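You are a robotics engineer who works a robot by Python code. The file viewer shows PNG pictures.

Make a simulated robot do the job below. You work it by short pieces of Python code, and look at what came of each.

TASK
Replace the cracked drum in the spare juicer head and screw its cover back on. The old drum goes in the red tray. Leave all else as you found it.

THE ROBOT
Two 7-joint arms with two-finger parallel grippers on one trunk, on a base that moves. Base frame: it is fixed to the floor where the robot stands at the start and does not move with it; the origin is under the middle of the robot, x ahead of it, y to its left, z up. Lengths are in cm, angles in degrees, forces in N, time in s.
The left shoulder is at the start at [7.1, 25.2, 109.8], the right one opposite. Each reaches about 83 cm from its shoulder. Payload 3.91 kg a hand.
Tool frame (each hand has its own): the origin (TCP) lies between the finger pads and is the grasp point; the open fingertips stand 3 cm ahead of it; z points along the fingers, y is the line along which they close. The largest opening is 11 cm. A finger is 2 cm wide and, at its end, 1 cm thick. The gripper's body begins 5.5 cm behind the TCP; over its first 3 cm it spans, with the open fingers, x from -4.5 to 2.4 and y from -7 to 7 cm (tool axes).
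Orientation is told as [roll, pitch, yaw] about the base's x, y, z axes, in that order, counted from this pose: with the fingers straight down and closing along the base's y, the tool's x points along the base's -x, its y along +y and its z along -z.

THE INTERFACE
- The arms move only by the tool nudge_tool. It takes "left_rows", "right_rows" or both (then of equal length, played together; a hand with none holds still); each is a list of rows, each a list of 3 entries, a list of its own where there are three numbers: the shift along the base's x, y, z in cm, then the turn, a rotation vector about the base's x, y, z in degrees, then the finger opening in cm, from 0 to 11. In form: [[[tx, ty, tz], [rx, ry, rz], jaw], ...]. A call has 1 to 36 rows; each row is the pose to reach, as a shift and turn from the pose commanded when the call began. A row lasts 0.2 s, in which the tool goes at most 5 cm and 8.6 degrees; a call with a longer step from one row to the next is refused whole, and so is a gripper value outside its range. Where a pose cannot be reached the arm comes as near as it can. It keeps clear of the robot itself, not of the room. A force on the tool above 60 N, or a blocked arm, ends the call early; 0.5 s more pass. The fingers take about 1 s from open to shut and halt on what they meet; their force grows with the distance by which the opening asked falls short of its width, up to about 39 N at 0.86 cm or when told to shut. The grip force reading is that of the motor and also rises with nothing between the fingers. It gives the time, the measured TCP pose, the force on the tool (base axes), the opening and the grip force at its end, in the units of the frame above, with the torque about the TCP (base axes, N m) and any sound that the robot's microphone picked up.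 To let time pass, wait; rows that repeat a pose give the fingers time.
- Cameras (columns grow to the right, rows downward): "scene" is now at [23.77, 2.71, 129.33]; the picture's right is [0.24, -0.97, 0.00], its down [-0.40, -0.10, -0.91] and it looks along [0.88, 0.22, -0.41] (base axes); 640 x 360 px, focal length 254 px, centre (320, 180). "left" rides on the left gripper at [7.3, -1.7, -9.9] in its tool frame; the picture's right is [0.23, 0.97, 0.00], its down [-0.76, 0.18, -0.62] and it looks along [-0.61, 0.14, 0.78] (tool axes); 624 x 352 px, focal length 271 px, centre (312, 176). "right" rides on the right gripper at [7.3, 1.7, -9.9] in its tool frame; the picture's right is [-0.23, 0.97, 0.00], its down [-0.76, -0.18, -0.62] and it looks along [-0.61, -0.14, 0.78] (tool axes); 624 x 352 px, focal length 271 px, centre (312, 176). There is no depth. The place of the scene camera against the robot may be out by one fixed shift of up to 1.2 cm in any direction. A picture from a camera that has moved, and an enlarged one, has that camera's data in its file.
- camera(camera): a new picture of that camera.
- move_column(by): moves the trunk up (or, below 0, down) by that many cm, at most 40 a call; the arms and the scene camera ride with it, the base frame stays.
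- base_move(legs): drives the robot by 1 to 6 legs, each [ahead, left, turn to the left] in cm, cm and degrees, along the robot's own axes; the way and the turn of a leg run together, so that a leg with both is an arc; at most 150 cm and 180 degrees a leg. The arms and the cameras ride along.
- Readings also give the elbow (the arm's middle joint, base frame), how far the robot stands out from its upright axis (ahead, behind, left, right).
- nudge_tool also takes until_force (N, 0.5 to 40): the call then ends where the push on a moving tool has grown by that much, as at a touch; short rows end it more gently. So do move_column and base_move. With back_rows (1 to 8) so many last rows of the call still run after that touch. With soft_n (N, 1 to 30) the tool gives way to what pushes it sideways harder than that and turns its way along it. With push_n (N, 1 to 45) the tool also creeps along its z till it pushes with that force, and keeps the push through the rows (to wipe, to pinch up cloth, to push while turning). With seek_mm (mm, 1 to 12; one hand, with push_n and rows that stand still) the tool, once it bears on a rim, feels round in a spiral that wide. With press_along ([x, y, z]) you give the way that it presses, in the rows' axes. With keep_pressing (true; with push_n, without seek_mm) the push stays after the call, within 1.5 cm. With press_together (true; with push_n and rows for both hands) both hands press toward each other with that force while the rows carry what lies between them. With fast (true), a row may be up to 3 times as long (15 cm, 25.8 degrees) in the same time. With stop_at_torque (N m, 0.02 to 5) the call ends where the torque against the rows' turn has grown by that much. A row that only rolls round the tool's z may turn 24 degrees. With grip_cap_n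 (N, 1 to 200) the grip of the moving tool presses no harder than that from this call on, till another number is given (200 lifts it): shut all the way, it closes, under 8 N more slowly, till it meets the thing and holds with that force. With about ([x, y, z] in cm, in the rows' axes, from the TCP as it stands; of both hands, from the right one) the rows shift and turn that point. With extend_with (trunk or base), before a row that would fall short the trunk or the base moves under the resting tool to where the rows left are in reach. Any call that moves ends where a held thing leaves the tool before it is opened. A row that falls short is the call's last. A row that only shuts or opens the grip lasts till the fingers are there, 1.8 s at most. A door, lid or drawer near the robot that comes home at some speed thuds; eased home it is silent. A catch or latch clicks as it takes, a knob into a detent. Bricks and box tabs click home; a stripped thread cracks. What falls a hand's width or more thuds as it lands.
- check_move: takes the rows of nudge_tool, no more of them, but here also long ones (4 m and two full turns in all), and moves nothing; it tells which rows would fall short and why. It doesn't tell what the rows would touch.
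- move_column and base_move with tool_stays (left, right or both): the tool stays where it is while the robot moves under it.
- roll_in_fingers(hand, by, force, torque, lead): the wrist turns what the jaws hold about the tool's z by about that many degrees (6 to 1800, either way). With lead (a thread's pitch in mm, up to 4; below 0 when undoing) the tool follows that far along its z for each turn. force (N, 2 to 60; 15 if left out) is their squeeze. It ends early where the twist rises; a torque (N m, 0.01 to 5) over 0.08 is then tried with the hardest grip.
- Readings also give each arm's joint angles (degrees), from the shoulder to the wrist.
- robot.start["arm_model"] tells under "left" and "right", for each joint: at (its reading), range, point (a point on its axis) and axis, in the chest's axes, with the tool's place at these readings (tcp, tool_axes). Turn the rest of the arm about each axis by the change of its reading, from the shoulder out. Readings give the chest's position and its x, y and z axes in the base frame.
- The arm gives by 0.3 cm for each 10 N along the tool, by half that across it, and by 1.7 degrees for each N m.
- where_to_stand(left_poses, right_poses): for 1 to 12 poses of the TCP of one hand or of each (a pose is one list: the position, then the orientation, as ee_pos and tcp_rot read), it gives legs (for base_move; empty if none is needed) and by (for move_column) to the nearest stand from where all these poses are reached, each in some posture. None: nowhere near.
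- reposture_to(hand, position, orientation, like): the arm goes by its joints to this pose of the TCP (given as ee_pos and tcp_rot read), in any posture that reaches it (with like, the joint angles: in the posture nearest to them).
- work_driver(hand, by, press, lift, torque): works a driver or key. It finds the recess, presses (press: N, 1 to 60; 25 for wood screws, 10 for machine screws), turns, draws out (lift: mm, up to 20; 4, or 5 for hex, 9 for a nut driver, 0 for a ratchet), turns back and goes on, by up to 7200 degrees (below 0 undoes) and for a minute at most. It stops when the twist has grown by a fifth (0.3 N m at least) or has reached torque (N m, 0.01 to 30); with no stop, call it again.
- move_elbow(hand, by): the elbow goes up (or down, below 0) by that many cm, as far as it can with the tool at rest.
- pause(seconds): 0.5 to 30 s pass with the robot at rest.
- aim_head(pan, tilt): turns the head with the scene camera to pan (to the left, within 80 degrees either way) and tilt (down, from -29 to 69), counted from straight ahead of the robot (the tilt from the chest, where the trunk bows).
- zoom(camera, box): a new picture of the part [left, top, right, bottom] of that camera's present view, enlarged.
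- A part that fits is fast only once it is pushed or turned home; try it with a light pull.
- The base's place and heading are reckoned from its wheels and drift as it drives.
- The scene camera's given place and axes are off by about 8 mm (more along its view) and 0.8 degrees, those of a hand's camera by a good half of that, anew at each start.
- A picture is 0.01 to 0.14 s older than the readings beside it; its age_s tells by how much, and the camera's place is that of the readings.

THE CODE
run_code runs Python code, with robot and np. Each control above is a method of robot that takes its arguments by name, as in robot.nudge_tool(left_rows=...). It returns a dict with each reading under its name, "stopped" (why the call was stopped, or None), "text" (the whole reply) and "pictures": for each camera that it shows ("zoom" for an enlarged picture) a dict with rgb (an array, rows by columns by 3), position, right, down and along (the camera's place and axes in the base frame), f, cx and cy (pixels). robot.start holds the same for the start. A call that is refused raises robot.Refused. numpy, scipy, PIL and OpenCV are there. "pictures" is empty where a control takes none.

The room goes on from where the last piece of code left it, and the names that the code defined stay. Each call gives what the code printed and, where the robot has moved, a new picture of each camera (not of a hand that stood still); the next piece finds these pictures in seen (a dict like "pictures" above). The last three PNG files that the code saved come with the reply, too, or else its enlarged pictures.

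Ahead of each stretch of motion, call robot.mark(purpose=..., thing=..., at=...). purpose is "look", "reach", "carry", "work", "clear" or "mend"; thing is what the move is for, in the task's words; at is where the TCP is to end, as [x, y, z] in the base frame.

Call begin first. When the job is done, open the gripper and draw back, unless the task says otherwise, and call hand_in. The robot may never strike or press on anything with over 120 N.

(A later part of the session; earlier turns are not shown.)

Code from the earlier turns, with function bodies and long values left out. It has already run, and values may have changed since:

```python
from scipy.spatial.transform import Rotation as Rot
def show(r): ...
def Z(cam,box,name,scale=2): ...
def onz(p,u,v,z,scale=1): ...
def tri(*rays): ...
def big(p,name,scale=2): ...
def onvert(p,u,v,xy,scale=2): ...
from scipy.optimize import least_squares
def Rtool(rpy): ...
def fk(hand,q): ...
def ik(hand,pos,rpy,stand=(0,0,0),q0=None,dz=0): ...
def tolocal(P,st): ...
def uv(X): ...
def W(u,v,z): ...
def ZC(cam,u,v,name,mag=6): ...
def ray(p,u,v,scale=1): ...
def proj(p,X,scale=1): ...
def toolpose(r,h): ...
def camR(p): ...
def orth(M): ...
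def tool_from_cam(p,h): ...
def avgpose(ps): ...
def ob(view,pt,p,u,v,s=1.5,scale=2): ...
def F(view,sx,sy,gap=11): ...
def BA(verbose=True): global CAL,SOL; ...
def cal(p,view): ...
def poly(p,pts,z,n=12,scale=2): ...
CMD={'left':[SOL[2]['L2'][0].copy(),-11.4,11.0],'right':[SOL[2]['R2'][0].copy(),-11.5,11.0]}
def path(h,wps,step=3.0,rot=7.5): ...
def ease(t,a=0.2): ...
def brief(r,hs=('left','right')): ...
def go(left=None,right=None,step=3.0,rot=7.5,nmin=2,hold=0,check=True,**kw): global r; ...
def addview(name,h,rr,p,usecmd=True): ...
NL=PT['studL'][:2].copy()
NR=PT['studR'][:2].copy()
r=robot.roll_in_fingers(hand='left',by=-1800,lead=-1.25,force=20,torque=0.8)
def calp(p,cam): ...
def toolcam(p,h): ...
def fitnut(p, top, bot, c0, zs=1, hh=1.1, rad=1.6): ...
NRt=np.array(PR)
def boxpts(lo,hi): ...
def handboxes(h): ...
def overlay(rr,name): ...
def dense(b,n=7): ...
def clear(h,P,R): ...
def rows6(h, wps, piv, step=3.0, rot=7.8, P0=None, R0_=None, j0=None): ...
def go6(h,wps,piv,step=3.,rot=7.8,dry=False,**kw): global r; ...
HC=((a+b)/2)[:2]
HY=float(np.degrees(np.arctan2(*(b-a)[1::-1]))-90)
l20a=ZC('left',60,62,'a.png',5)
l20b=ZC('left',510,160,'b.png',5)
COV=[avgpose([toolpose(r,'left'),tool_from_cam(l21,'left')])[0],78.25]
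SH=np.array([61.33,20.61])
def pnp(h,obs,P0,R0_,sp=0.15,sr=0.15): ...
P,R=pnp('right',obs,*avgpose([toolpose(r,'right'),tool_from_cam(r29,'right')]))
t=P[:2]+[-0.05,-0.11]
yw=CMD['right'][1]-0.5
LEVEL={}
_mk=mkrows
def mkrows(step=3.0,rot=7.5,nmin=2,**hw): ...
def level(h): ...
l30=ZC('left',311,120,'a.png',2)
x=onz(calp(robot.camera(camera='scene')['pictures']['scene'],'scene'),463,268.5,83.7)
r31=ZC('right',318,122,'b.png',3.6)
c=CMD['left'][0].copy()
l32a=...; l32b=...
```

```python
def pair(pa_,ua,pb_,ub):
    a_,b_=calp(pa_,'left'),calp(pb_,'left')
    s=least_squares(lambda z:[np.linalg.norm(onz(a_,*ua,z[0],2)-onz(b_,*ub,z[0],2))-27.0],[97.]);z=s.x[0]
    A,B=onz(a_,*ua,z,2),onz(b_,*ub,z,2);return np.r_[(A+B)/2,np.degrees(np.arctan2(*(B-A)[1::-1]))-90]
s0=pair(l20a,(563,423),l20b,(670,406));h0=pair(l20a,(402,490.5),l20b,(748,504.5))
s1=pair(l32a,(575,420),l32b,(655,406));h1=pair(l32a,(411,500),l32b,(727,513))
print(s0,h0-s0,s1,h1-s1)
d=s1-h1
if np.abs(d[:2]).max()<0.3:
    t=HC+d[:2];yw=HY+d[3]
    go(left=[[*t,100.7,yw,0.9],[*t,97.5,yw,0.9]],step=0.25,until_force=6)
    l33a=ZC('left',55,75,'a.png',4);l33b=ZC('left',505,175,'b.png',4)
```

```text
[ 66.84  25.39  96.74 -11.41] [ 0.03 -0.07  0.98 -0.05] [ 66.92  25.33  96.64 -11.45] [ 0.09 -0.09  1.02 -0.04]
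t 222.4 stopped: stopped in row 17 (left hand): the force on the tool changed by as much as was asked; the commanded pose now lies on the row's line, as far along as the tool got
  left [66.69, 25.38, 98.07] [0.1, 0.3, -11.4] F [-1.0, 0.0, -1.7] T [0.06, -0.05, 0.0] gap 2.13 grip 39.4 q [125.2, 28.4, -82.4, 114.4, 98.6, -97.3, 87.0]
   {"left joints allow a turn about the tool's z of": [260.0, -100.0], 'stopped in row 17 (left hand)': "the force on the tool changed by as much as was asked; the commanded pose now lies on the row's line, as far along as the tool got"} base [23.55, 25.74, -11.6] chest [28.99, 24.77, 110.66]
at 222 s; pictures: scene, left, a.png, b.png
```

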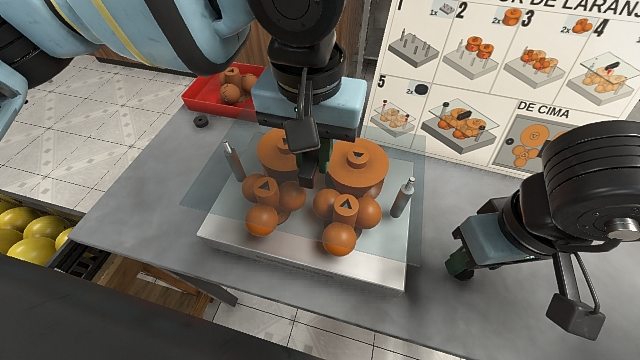

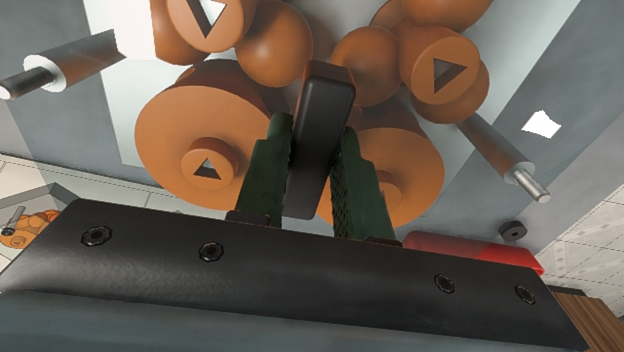

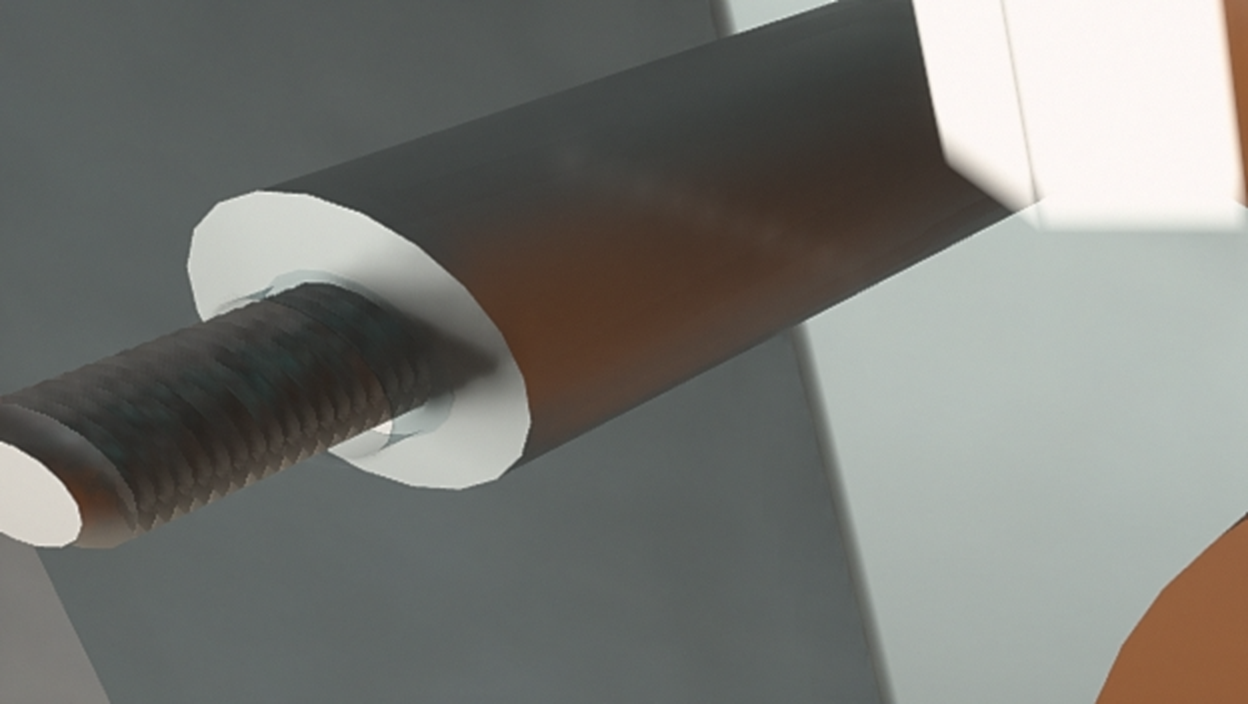

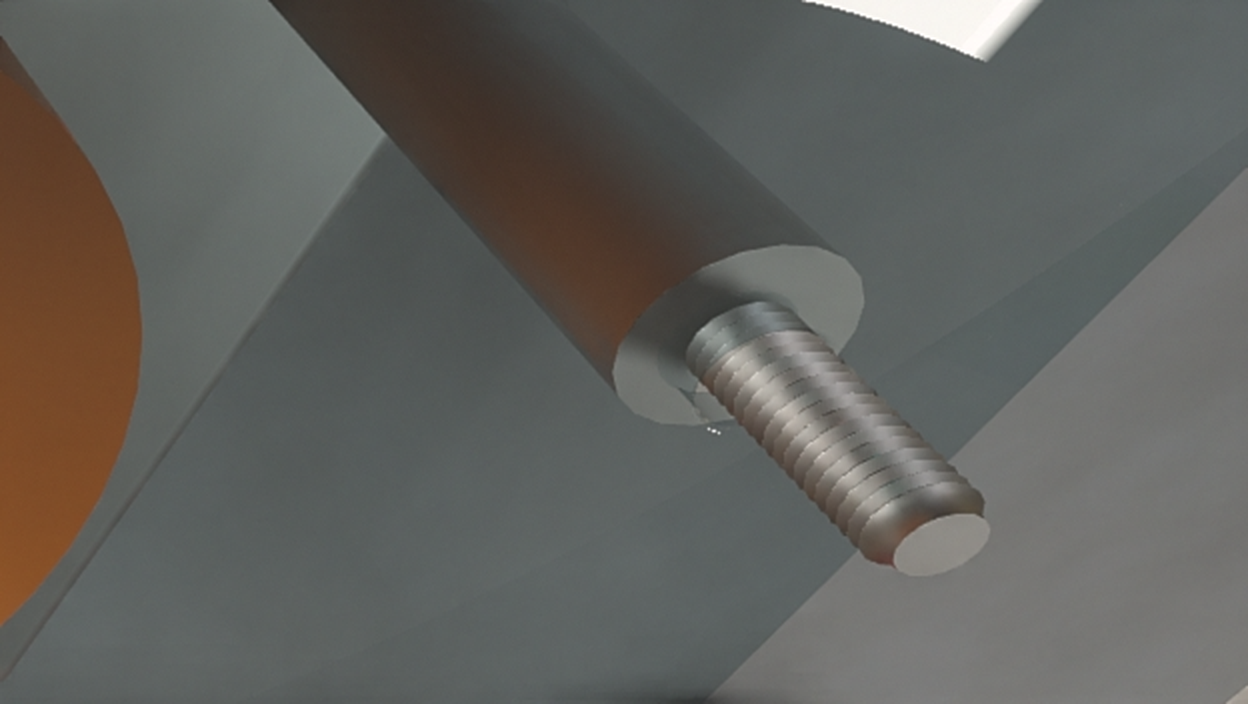

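```python
vs=[(657,138),(752,180),(807,258),(810,349),(766,429),(686,477),(593,486),(505,453),(447,385),(431,296),(468,209)]
x,e=fitnut(toolcam(r31,'right'),dict(enumerate(vs)),{},[0,0,4.8]);print(x,e)
P,R=avgpose([toolpose(r,'right'),tool_from_cam(r31,'right')]);print(P,P+R@x[:3],poly(calp(r31,'right'),vs+[(552,150)],83.7))
c=poly(toolcam(r31,'right'),vs+[(552,150)],(x[2]+P[2]-83.7)/2)[0];NRt=(P+R@c)[:2];print(NRt);CMD['right'][0]=P
NLt2=np.array([87.62,53.62])
robot.mark(purpose='clear',thing='cover',at=[*map(float,HC),103.0])
c=CMD['left'][0].copy();go(left=[[*c,CMD['left'][1],4.2]],nmin=1)
level('left')
robot.mark(purpose='reach',thing='cover nuts',at=[*map(float,NLt2),85.5])
go(left=[[*c[:2],101.8,-11.4,4.5],[*W(62.5,43,103),-8,5],[*W(70,60,100.5),2,5],[*W(74.8,69.2,94),8,5],[*NLt2,88.3,8,5]],
   right=[[*NRt,85.5,10.8,4.3]],step=3)
l34=ZC('left',311,125,'a.png',3.6);r34=ZC('right',318,135,'b.png',4)
```

```text
[ -0.14  -0.07   4.94   6.69 180.27 153.23] 0.4
[56.78  1.8  88.52] [56.94  1.75 83.58] (array([56.83,  1.67, 83.7 ]), np.float64(1.5807540073501505), np.float64(-11.69479073235224))
[56.91  1.75]
t 223.0 stopped: None
  left [66.69, 25.37, 98.08] [0.1, 0.3, -11.4] F [0.3, 0.3, 0.1] T [0.02, 0.0, 0.01] gap 4.17 grip 0.0 q [125.2, 28.4, -82.4, 114.3, 98.6, -97.4, 86.9]
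   {'left_mean force': [-0.16, -0.02, -0.98], 'right_mean force': [-0.25, -0.31, 0.15], "left joints allow a turn about the tool's z of": [260.0, -100.0]} base [23.55, 25.74, -11.6] chest [28.98, 24.77, 110.66]
t 227.2 stopped: None
  left [87.67, 53.61, 88.26] [-0.2, -0.2, 7.7] F [-0.3, 0.2, 0.0] T [0.03, -0.01, -0.01] gap 5.06 grip 0.1 q [113.9, 56.0, -84.9, 82.5, 86.5, -89.2, 45.7]
  right [57.03, 1.59, 85.6] [0.0, -0.2, 10.6] F [0.0, -0.1, 0.0] T [0.0, 0.0, 0.03] gap 4.41 grip 0.1 q [114.6, 46.4, -94.6, 131.5, -98.5, 86.1, -116.7]
   {"left joints allow a turn about the tool's z of": [210.0, -120.0], "right joints allow a turn about the tool's z of": [290.0, -50.0]} base [23.55, 25.74, -11.6] chest [29.09, 24.71, 110.67]
at 227 s; pictures: scene, right, left, a.png, b.png
```

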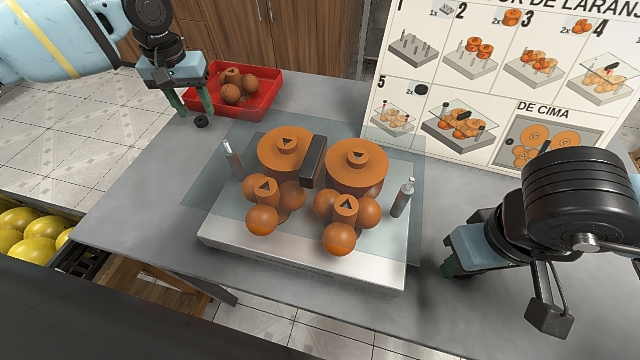

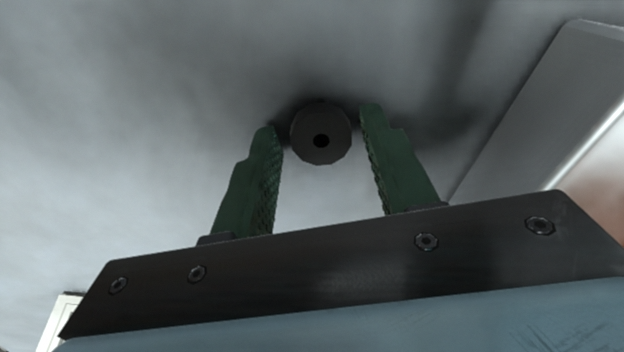

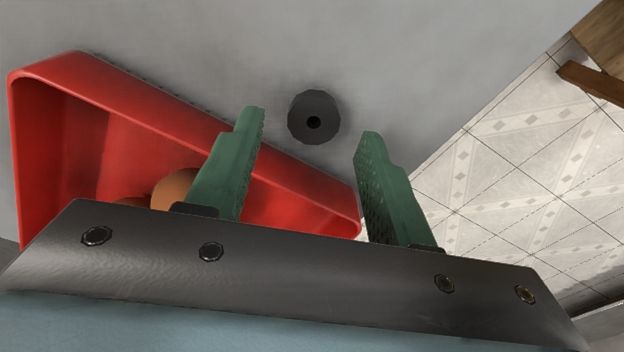

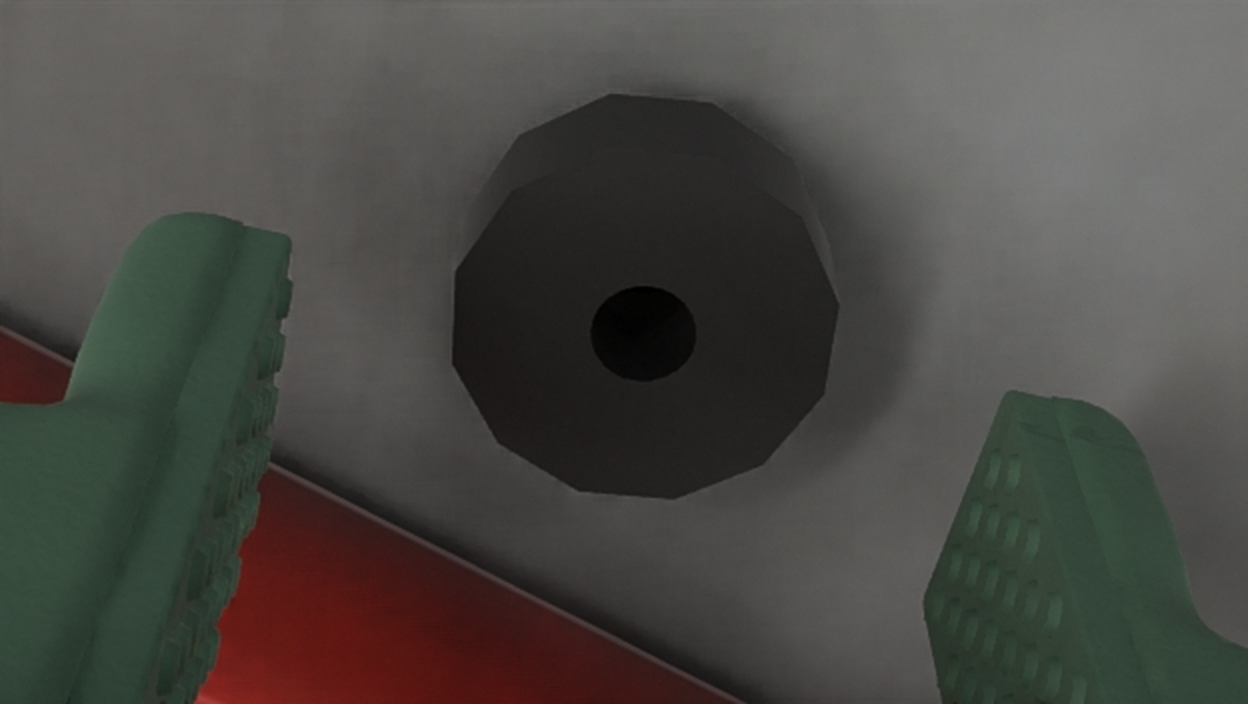

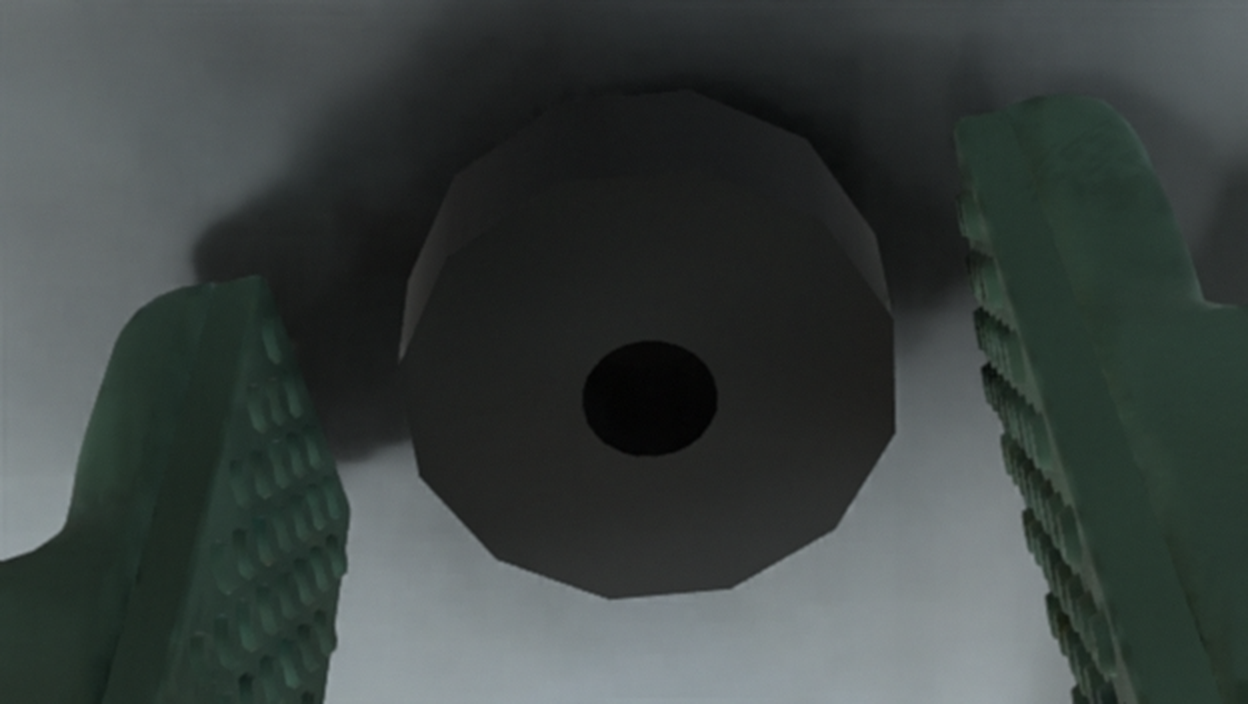

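```python
def nutflat(p,h,top):
    best=None
    for sg in (1,-1):
        for a0 in range(0,360,90):
            f=lambda x:np.ravel([proj(toolcam(p,h),x[:3]+1.6*np.array([np.cos(np.radians(x[3]+sg*30*k)),np.sin(np.radians(x[3]+sg*30*k)),0]),2)-uv_ for k,uv_ in top.items()])
            s=least_squares(f,[0,0,3,a0])
            if best is None or s.cost<best.cost: best=s
    print(h,best.x,np.sqrt(np.mean(best.fun**2)).round(2));return best.x
xl=nutflat(l34,'left',dict(enumerate([(801,215),(839,303),(826,394),(765,464),(675,499),(580,491),(499,443),(452,364),(455,271),(511,192)])))
xr=nutflat(r34,'right',dict(enumerate([(894,321),(896,433),(836,529),(731,589),(609,599),(497,560),(419,477),(398,364),(448,255)])))
print(tool_from_cam(l34,'left')[0],tool_from_cam(r34,'right')[0])
```

```text
left [-0.04  0.13  4.68 36.81] 0.68
right [ 0.07  0.1   1.94 82.63] 0.86
[87.64 53.44 88.3 ] [57.03  1.74 85.5 ]
at 227 s; pictures: none, as the robot has not moved
```

```python
P,R=avgpose([toolpose(r,'left'),tool_from_cam(l34,'left')]);CMD['left'][0]=P;tl=(P+R@xl[:3])+[0,0,1.9]
CMD['right'][0]=tr=avgpose([toolpose(r,'right'),tool_from_cam(r34,'right')])[0]
go(left=[[*tl,8,4.2]],step=0.9)
go(left=[[*tl,8,2.3]],right=[[*tr,10.8,2.3]],nmin=1,hold=1)
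if min(r['left_finger_gap'],r['right_finger_gap'])>2.7:
    robot.mark(purpose='carry',thing='cover nuts',at=[*map(float,NR),98.6])
    go(left=[[*tl[:2],90,8,2.3],[*W(73,66.5,99),8,2.3],[*W(63.5,55,102.8),8,2.3],[*NL,101.0,8,2.3]],
       right=[[*tr[:2],90,10.8,2.3],[*W(56,13.8,99),10.8,2.3],[*W(59.3,21.5,102.8),10.8,2.3],[*NR,101.0,10.8,2.3]],step=2.5)
    l35=ZC('left',311,120,'a.png',3);r35=ZC('right',318,115,'b.png',3);s35=ZC('scene',315,160,'c.png',2.4)
```

```text
t 228.4 stopped: None
  left [87.74, 53.68, 85.4] [-0.1, -0.2, 7.8] F [-0.1, -0.5, -0.1] T [0.0, -0.01, -0.02] gap 4.36 grip 0.1 q [110.9, 55.6, -85.2, 81.6, 85.2, -86.2, 45.2]
   {"left joints allow a turn about the tool's z of": [210.0, -120.0]} base [23.55, 25.74, -11.6] chest [29.08, 24.71, 110.67]
t 229.5 stopped: None
  left [87.77, 53.79, 85.41] [-0.2, -0.2, 7.8] F [-0.1, 0.1, 1.1] T [-0.01, -0.01, 0.0] gap 2.87 grip 24.1 q [110.9, 55.7, -85.2, 81.6, 85.2, -86.3, 45.2]
  right [57.02, 1.6, 85.61] [0.0, -0.2, 10.6] F [0.5, 0.0, -1.1] T [0.0, -0.02, -0.01] gap 2.88 grip 23.6 q [114.6, 46.4, -94.6, 131.5, -98.5, 86.1, -116.7]
   {'left_mean force': [0.05, -0.12, 0.08], 'right_mean force': [0.13, -0.09, 0.01], "left joints allow a turn about the tool's z of": [210.0, -120.0], "right joints allow a turn about the tool's z of": [290.0, -50.0]} base [23.55, 25.74, -11.6] chest [29.08, 24.7, 110.67]
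t 233.4 stopped: None
  left [69.56, 38.74, 101.05] [-0.2, -0.2, 7.8] F [-0.5, 0.7, -0.3] T [0.01, 0.01, 0.0] gap 2.87 grip 24.5 q [126.8, 51.4, -78.4, 121.2, 102.3, -101.9, 90.9]
  right [64.18, 12.41, 101.02] [-0.1, -0.2, 10.6] F [0.4, 0.2, 0.4] T [0.02, -0.01, 0.01] gap 2.88 grip 23.5 q [130.6, 22.9, -83.6, 109.7, -77.3, 96.5, -114.2]
   {"left joints allow a turn about the tool's z of": [260.0, -80.0], "right joints allow a turn about the tool's z of": [300.0, -60.0]} base [23.55, 25.74, -11.6] chest [29.09, 24.71, 110.64]
at 233 s; pictures: scene, right, left, a.png, b.png, c.png
```

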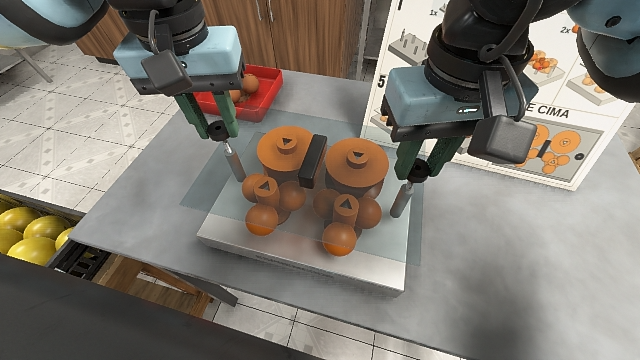

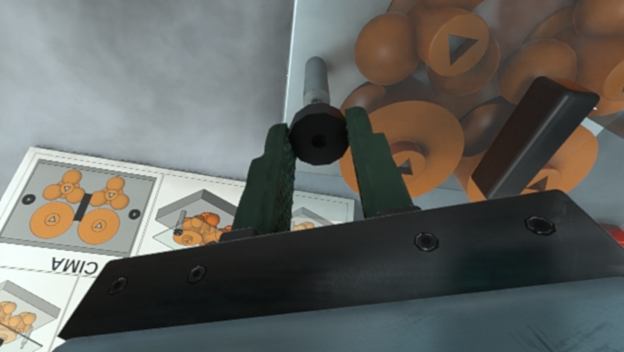

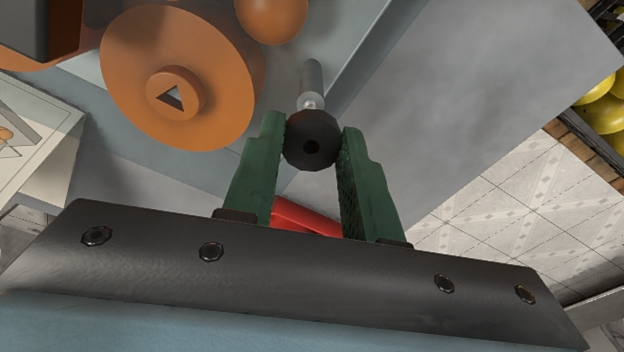

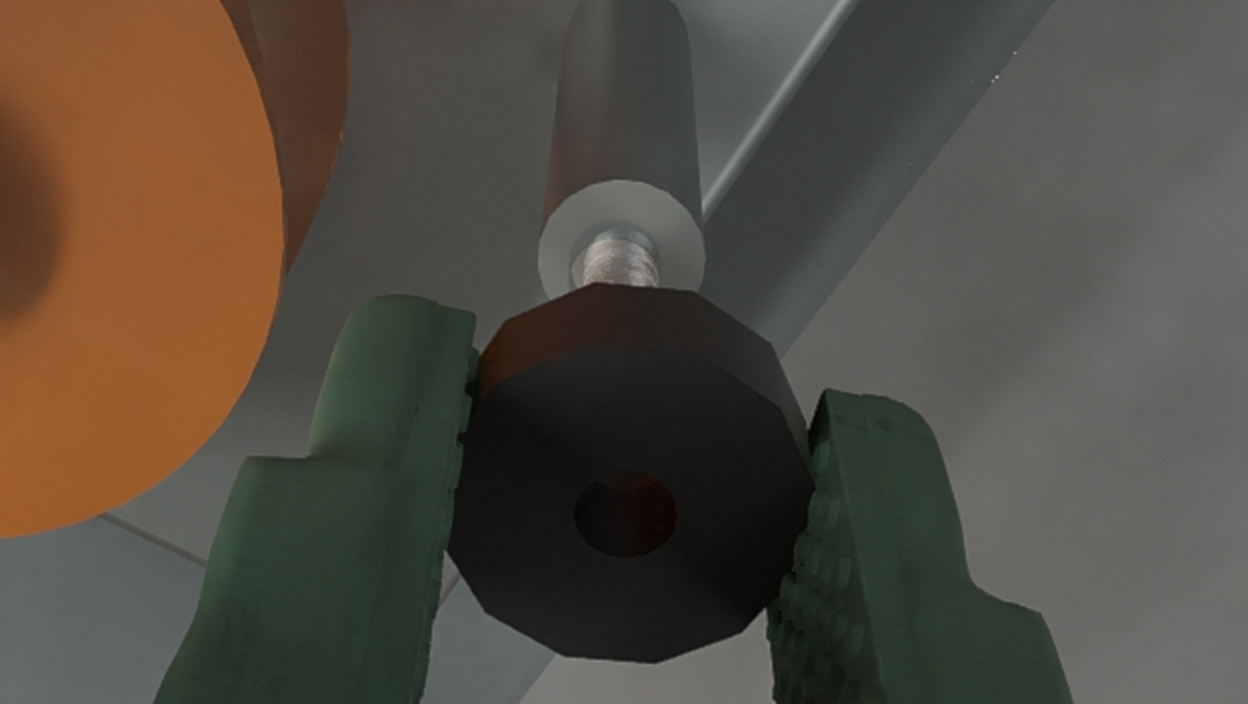

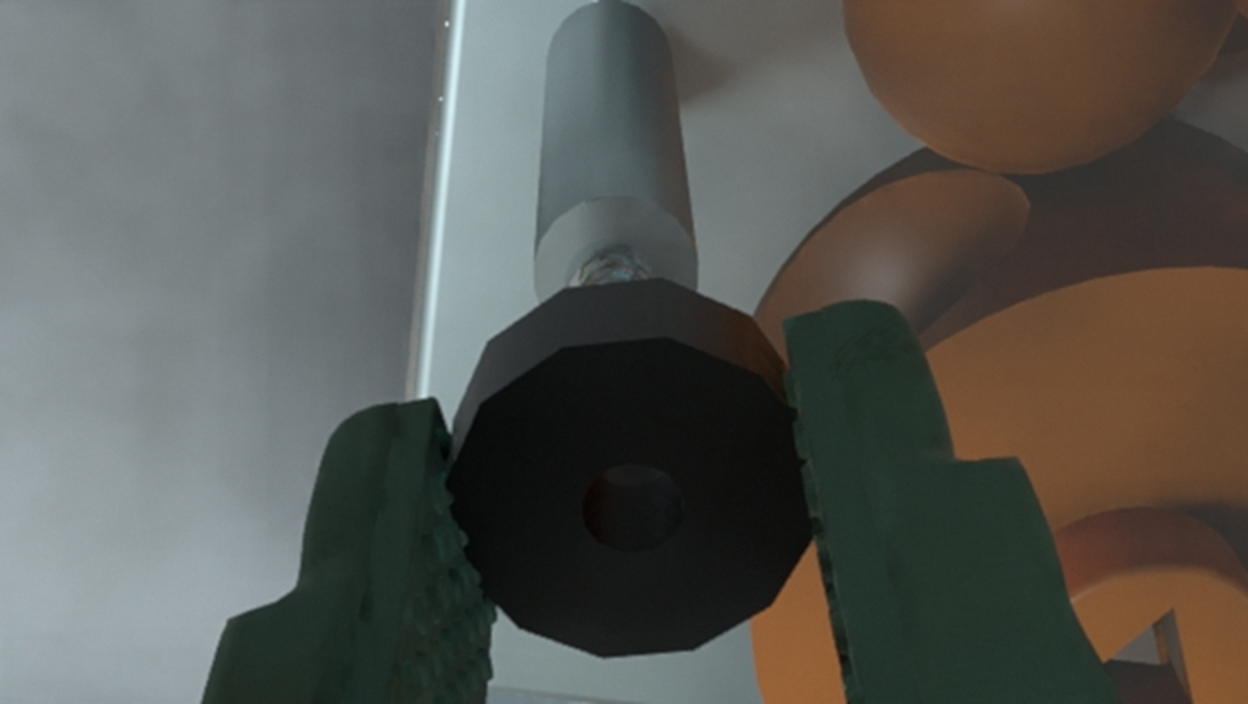

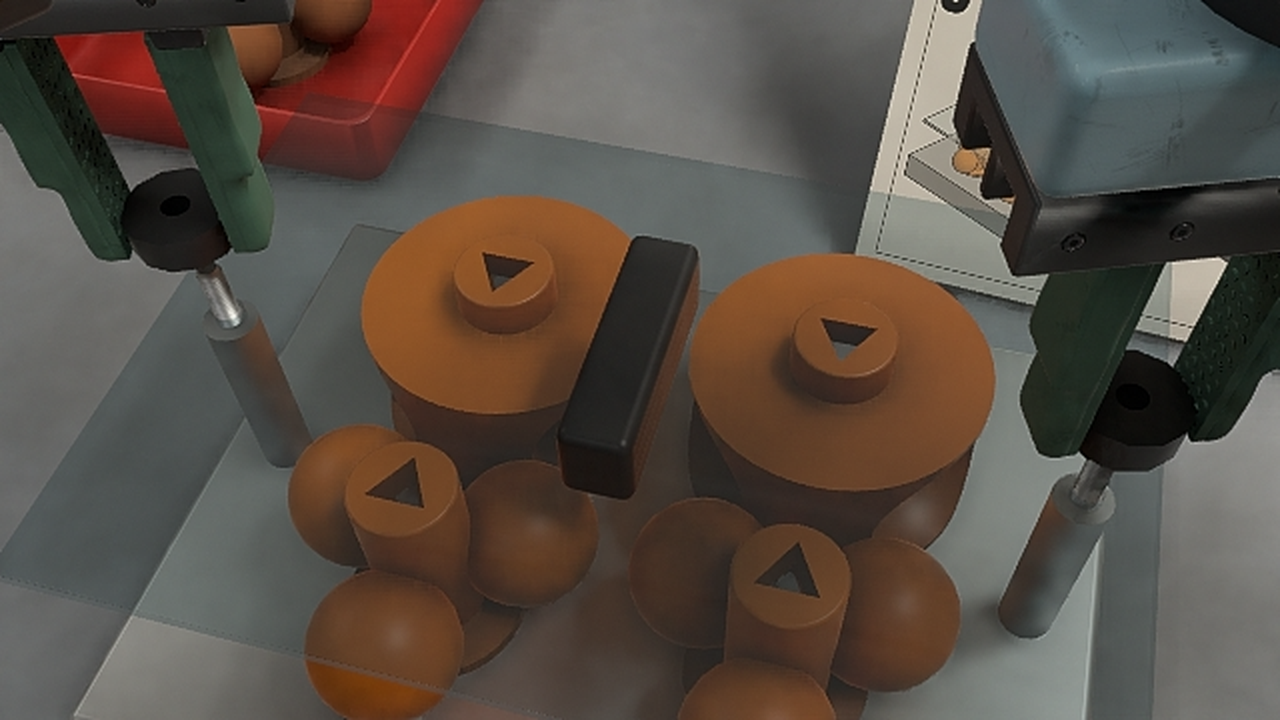

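```python
xl=nutflat(l35,'left',{0:(595,343),1:(698,351),2:(779,406),5:(742,632),6:(657,663),7:(564,656),8:(486,613),9:(448,552),11:(503,379)})
xr=nutflat(r35,'right',{0:(563,347),1:(666,338),2:(760,374),5:(770,607),6:(694,650),7:(603,657),8:(519,628),11:(481,402)})
sc=calp(s35,'scene');D={}
for h,p,x,post,sn,sp,N in (('left',l35,xl,(621.5,257),(175,205),(232,322),NL),('right',r35,xr,(615.5,273),(1133,397),(1084,500),NR)):
    P,R=tool_from_cam(p,h);n=P+R@x[:3];po=onz(calp(p,h),*post,94.15,2)
    a,b=onz(sc,*sn,n[2],2),onz(sc,*sp,94.15,2)
    print(h,'tool',P,'nut',n,'post',po,'d',(po-n)[:2],'| scene',a,b,(b-a)[:2],'| reading',N-(np.array(r[h+'_ee_pos'])+R@x[:3])[:2])
    D[h]=((po-n)[:2]+(b-a)[:2])/2
print(D)
```

```text
left [ -0.03   0.01   1.93 337.16] 3.25
right [ 0.03 -0.    2.02 -7.52] 0.71
left tool [ 69.52  38.75 101.08] nut [69.55 38.77 99.15] post [69.5  38.65 94.15] d [-0.05 -0.12] | scene [69.56 38.74 99.15] [69.46 38.56 94.15] [-0.1  -0.19] | reading [-0.03 -0.1 ]
right tool [ 64.08  12.34 101.1 ] nut [64.06 12.33 99.08] post [64.11 12.24 94.15] d [ 0.05 -0.09] | scene [64.13 12.26 99.08] [64.17 12.14 94.15] [ 0.05 -0.12] | reading [ 0.06 -0.21]
{'left': array([-0.07, -0.15]), 'right': array([ 0.05, -0.11])}
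at 233 s; pictures: none, as the robot has not moved
```

```python
tl=NL+[-0.05,-0.12];tr=NR+[0.05,-0.12]
go(left=[[*tl,100.55,8,2.3],[*tl,98.3,8,2.3]],right=[[*tr,100.6,10.8,2.3],[*tr,98.38,10.8,2.3]],step=0.18,until_force=4)
l36=ZC('left',311,140,'a.png',4);r36=ZC('right',318,135,'b.png',4)
```

```text
t 237.3 stopped: stopped in row 17 (right hand): the force on the tool changed by as much as was asked; the commanded pose now lies on the row's line, as far along as the tool got
  left [69.45, 38.55, 98.59] [-0.2, -0.1, 7.8] F [-0.3, -0.9, -2.2] T [-0.04, -0.01, 0.02] gap 2.87 grip 24.1 q [124.1, 51.9, -79.6, 122.5, 99.2, -99.8, 91.0]
  right [64.15, 12.16, 98.77] [0.1, -0.1, 10.8] F [-0.5, -0.3, 0.4] T [0.08, -0.01, -0.01] gap 2.88 grip 23.1 q [129.1, 23.5, -85.7, 110.9, -79.5, 94.2, -114.1]
   {"left joints allow a turn about the tool's z of": [260.0, -80.0], "right joints allow a turn about the tool's z of": [300.0, -60.0], 'stopped in row 17 (right hand)': "the force on the tool changed by as much as was asked; the commanded pose now lies on the row's line, as far along as the tool got"} base [23.54, 25.74, -11.6] chest [29.1, 24.49, 110.58]
at 237 s; pictures: scene, right, left, a.png, b.png
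```

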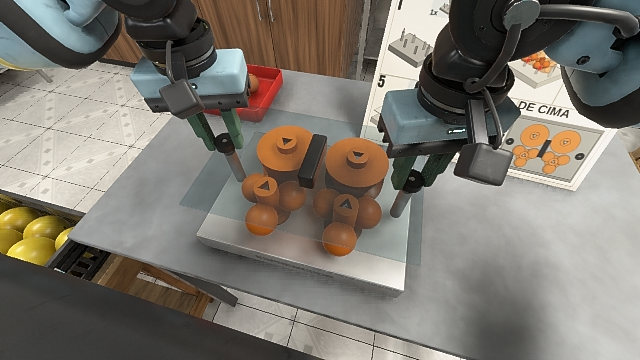

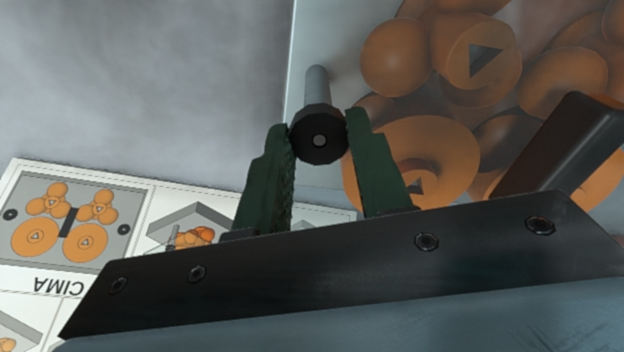

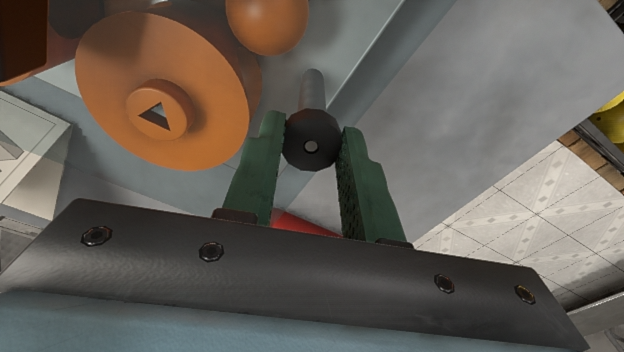

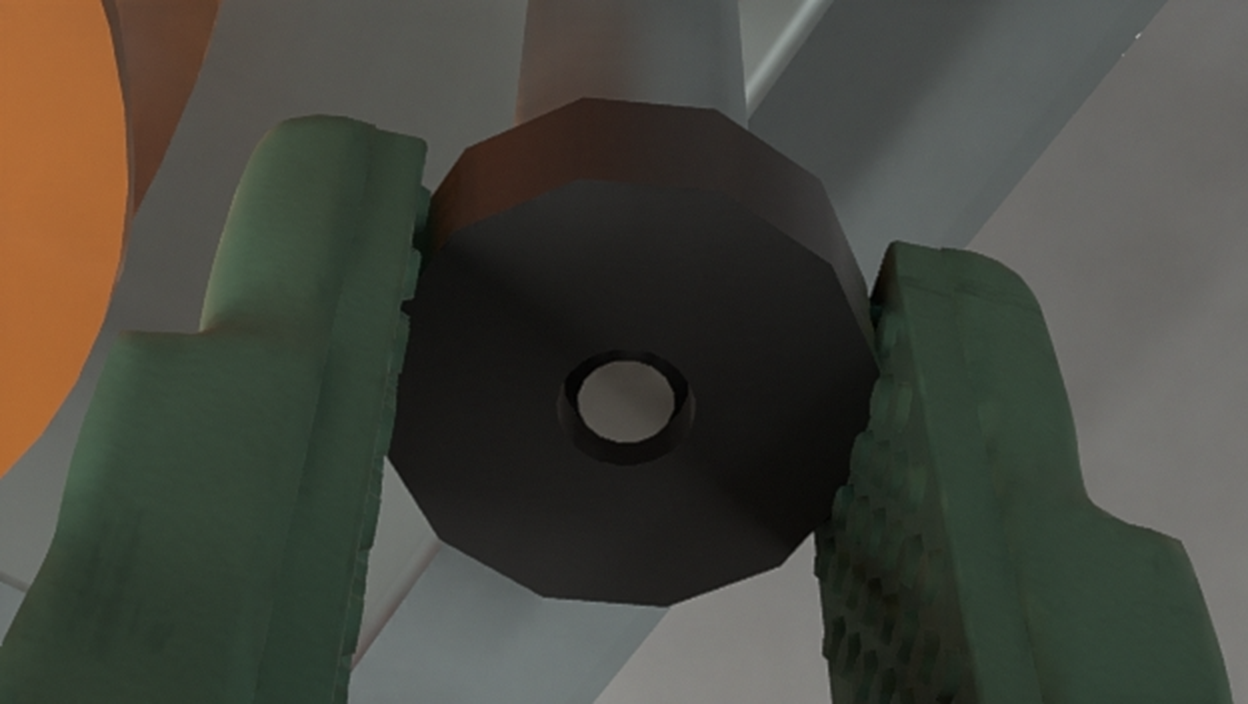

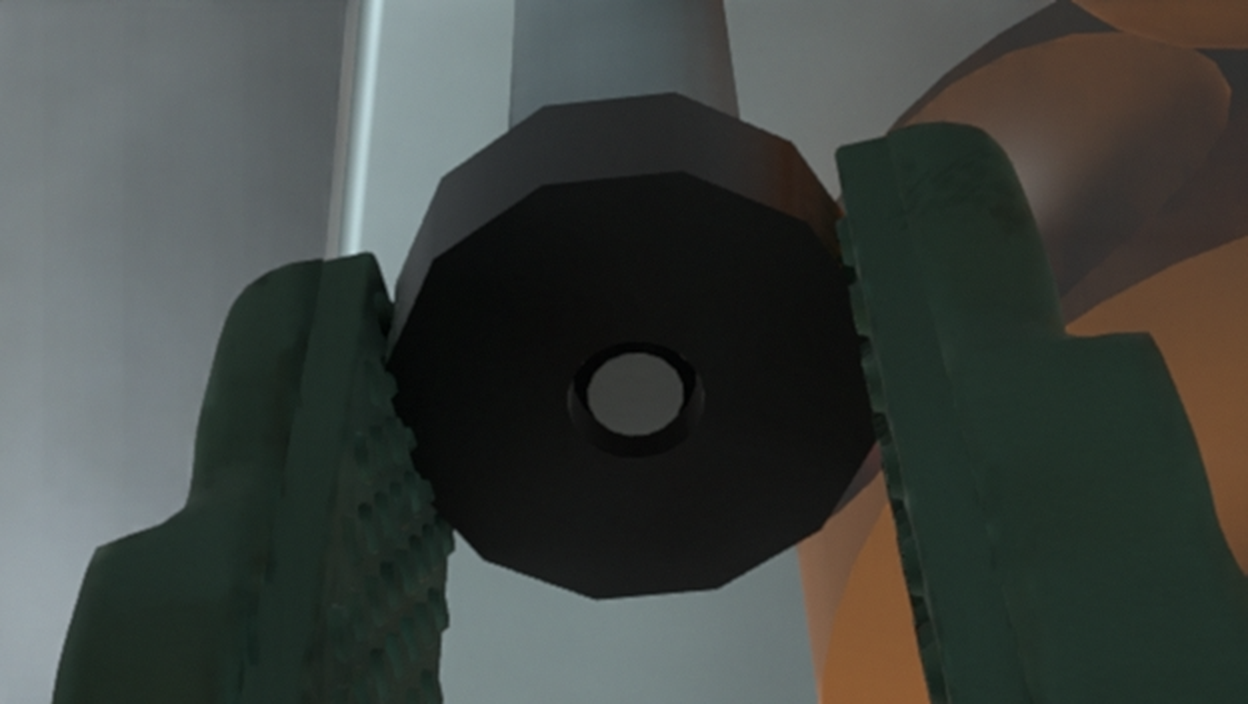

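```python
robot.mark(purpose='work',thing='right cover nut',at=[*map(float,NR),98.3])
r=robot.roll_in_fingers(hand='right',by=1500,lead=1.25,force=20,torque=0.6)
brief(r)
r37=ZC('right',318,135,'b.png',4)
```

```text
t 287.8 stopped: the twist at the wrist rose to the torque asked for
  left [69.51, 38.71, 98.75] [-0.1, -0.2, 7.8] F [0.2, -0.4, 0.0] T [0.0, -0.01, 0.01] gap 2.87 grip 24.0 q [124.2, 51.8, -79.5, 122.4, 99.4, -100.0, 90.9]
  right [64.17, 12.18, 98.38] [0.5, -0.1, -160.5] F [-1.0, 0.9, -0.7] T [-0.03, -0.01, 0.0] gap 4.47 grip 0.1 q [115.4, 20.7, -71.1, 110.9, -88.2, 108.0, 58.6]
   {'left_mean force': [-0.1, 0.39, -0.21], 'right_mean force': [0.15, 0.16, -0.12], 'fingers rolled': 1125.0, 'strokes': 9} base [23.55, 25.74, -11.6] chest [29.09, 24.49, 110.58]
at 288 s; pictures: scene, right, b.png
```

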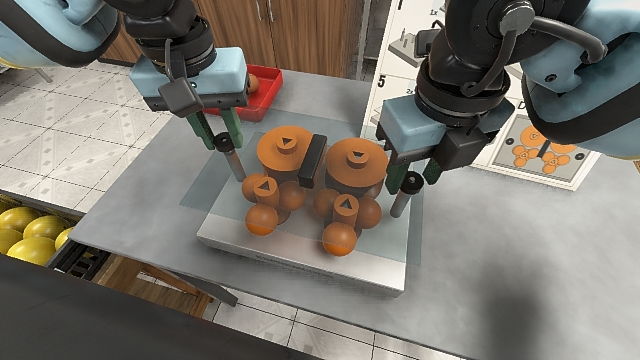

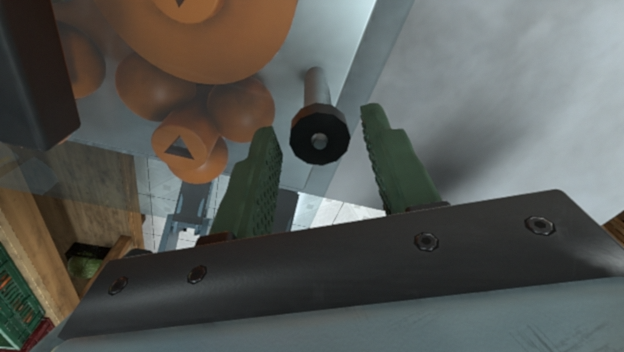

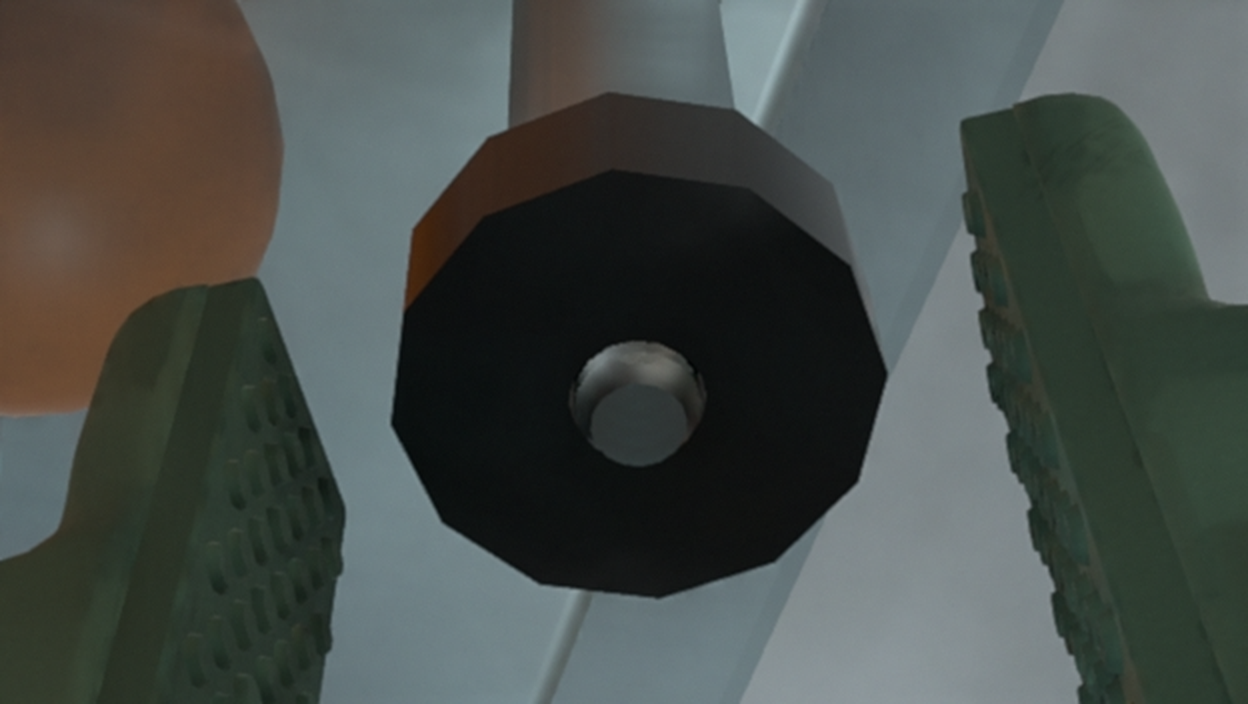

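```python
robot.mark(purpose='work',thing='left cover nut',at=[*map(float,NL),98.3])
r=robot.roll_in_fingers(hand='left',by=1500,lead=1.25,force=20,torque=0.6)
brief(r)
l38=ZC('left',311,140,'a.png',4);r38=ZC('right',318,135,'b.png',4)
```

```text
t 350.6 stopped: the twist at the wrist rose to the torque asked for
  left [69.59, 38.6, 98.06] [-0.1, -0.1, 4.0] F [-0.1, 0.0, -0.2] T [0.01, 0.01, -0.03] gap 4.46 grip 0.0 q [101.3, 45.5, -53.0, 122.5, 90.9, -116.3, 88.4]
  right [64.18, 12.17, 98.38] [0.5, -0.1, -160.4] F [-0.3, -0.6, 0.2] T [0.02, -0.01, 0.02] gap 4.47 grip 0.2 q [115.3, 20.7, -71.2, 110.9, -88.3, 107.9, 58.5]
   {'left_mean force': [0.62, -0.13, 0.1], 'right_mean force': [-0.38, -0.09, -0.04], 'fingers rolled': 1377.0, 'strokes': 11} base [23.55, 25.74, -11.6] chest [28.98, 24.77, 110.58]
at 351 s; pictures: scene, left, a.png, b.png
```

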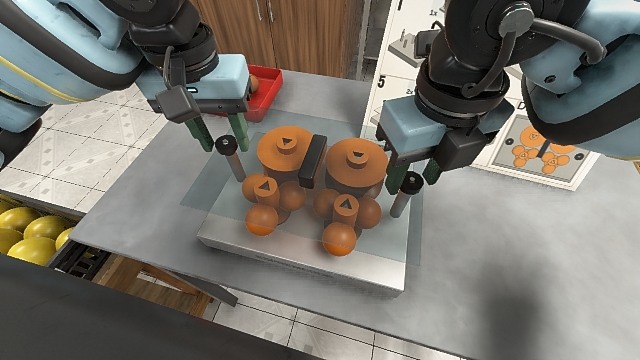

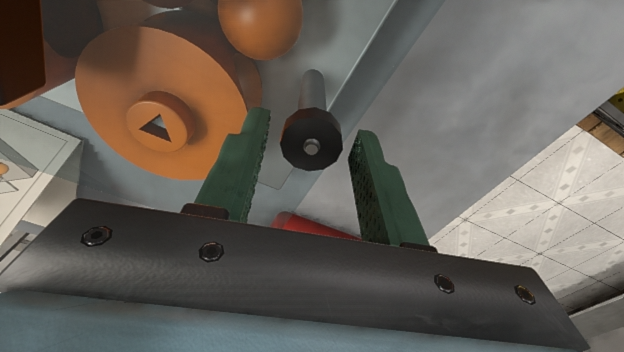

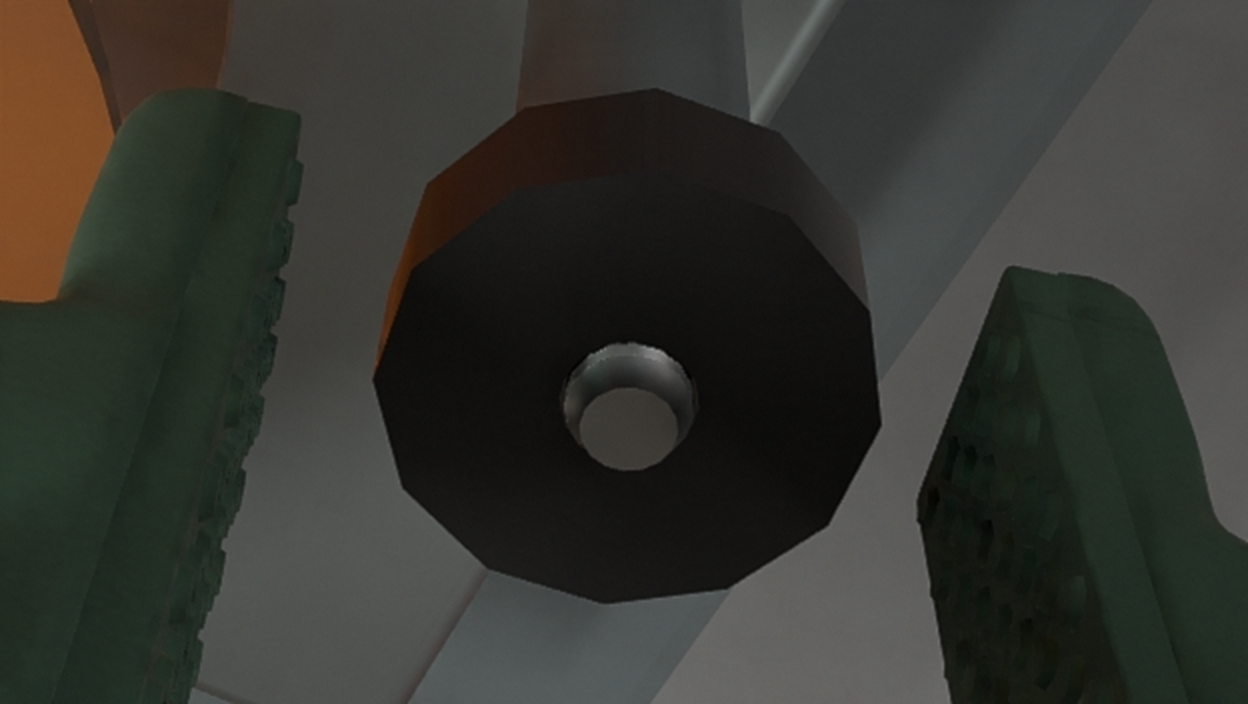

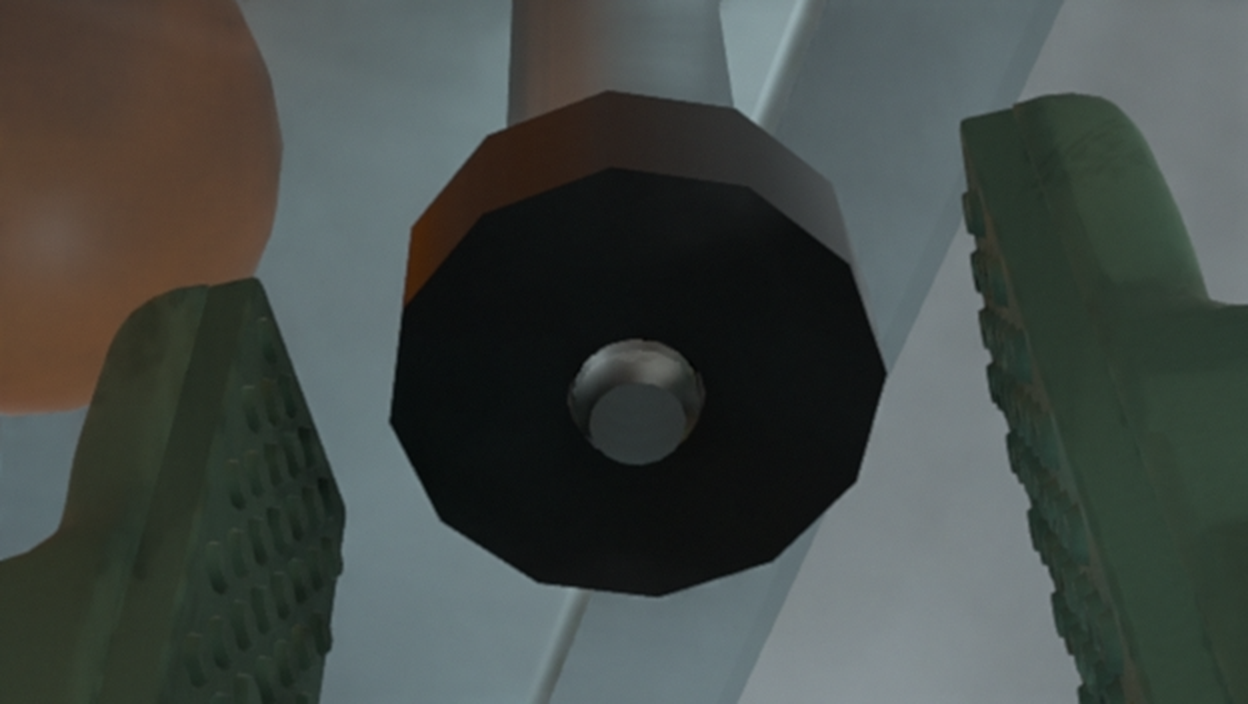

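```python
for h in ('left','right'): CMD[h]=[np.array(r[h+'_ee_pos']),r[h+'_tcp_rot'][2],4.5]
a,b=CMD['left'][0],CMD['right'][0]
robot.mark(purpose='clear',thing='juicer head',at=W(55,6,107))
go(left=[[*a[:2],102,4,6],[*W(56,70,107),4,8]],right=[[*b[:2],102.3,-160.4,6],[*W(55,6,107),-160.4,8]],step=2.5)
f1=ZC('scene',315,185,'a.png',2.2);f2=ZC('scene',258,165,'b.png',4.5);f3=ZC('scene',375,183,'c.png',4.5)
```

```text
t 353.5 stopped: None
  left [68.88, 57.66, 107.23] [-0.3, -0.5, 4.4] F [-0.5, 0.2, 0.2] T [-0.02, 0.01, -0.02] gap 7.89 grip 0.1 q [130.0, 78.9, -69.5, 118.6, 107.3, -114.8, 59.9]
  right [55.28, -5.07, 107.07] [0.3, -0.1, -160.3] F [-0.5, -0.4, 0.1] T [0.04, 0.01, -0.01] gap 8.04 grip 0.2 q [139.5, 56.6, -79.2, 126.7, -64.7, 104.8, 43.2]
   {"left joints allow a turn about the tool's z of": [230.0, -110.0], "right joints allow a turn about the tool's z of": [130.0, -220.0]} base [23.55, 25.74, -11.6] chest [29.01, 24.77, 110.53]
at 353 s; pictures: scene, right, left, a.png, b.png, c.png
```

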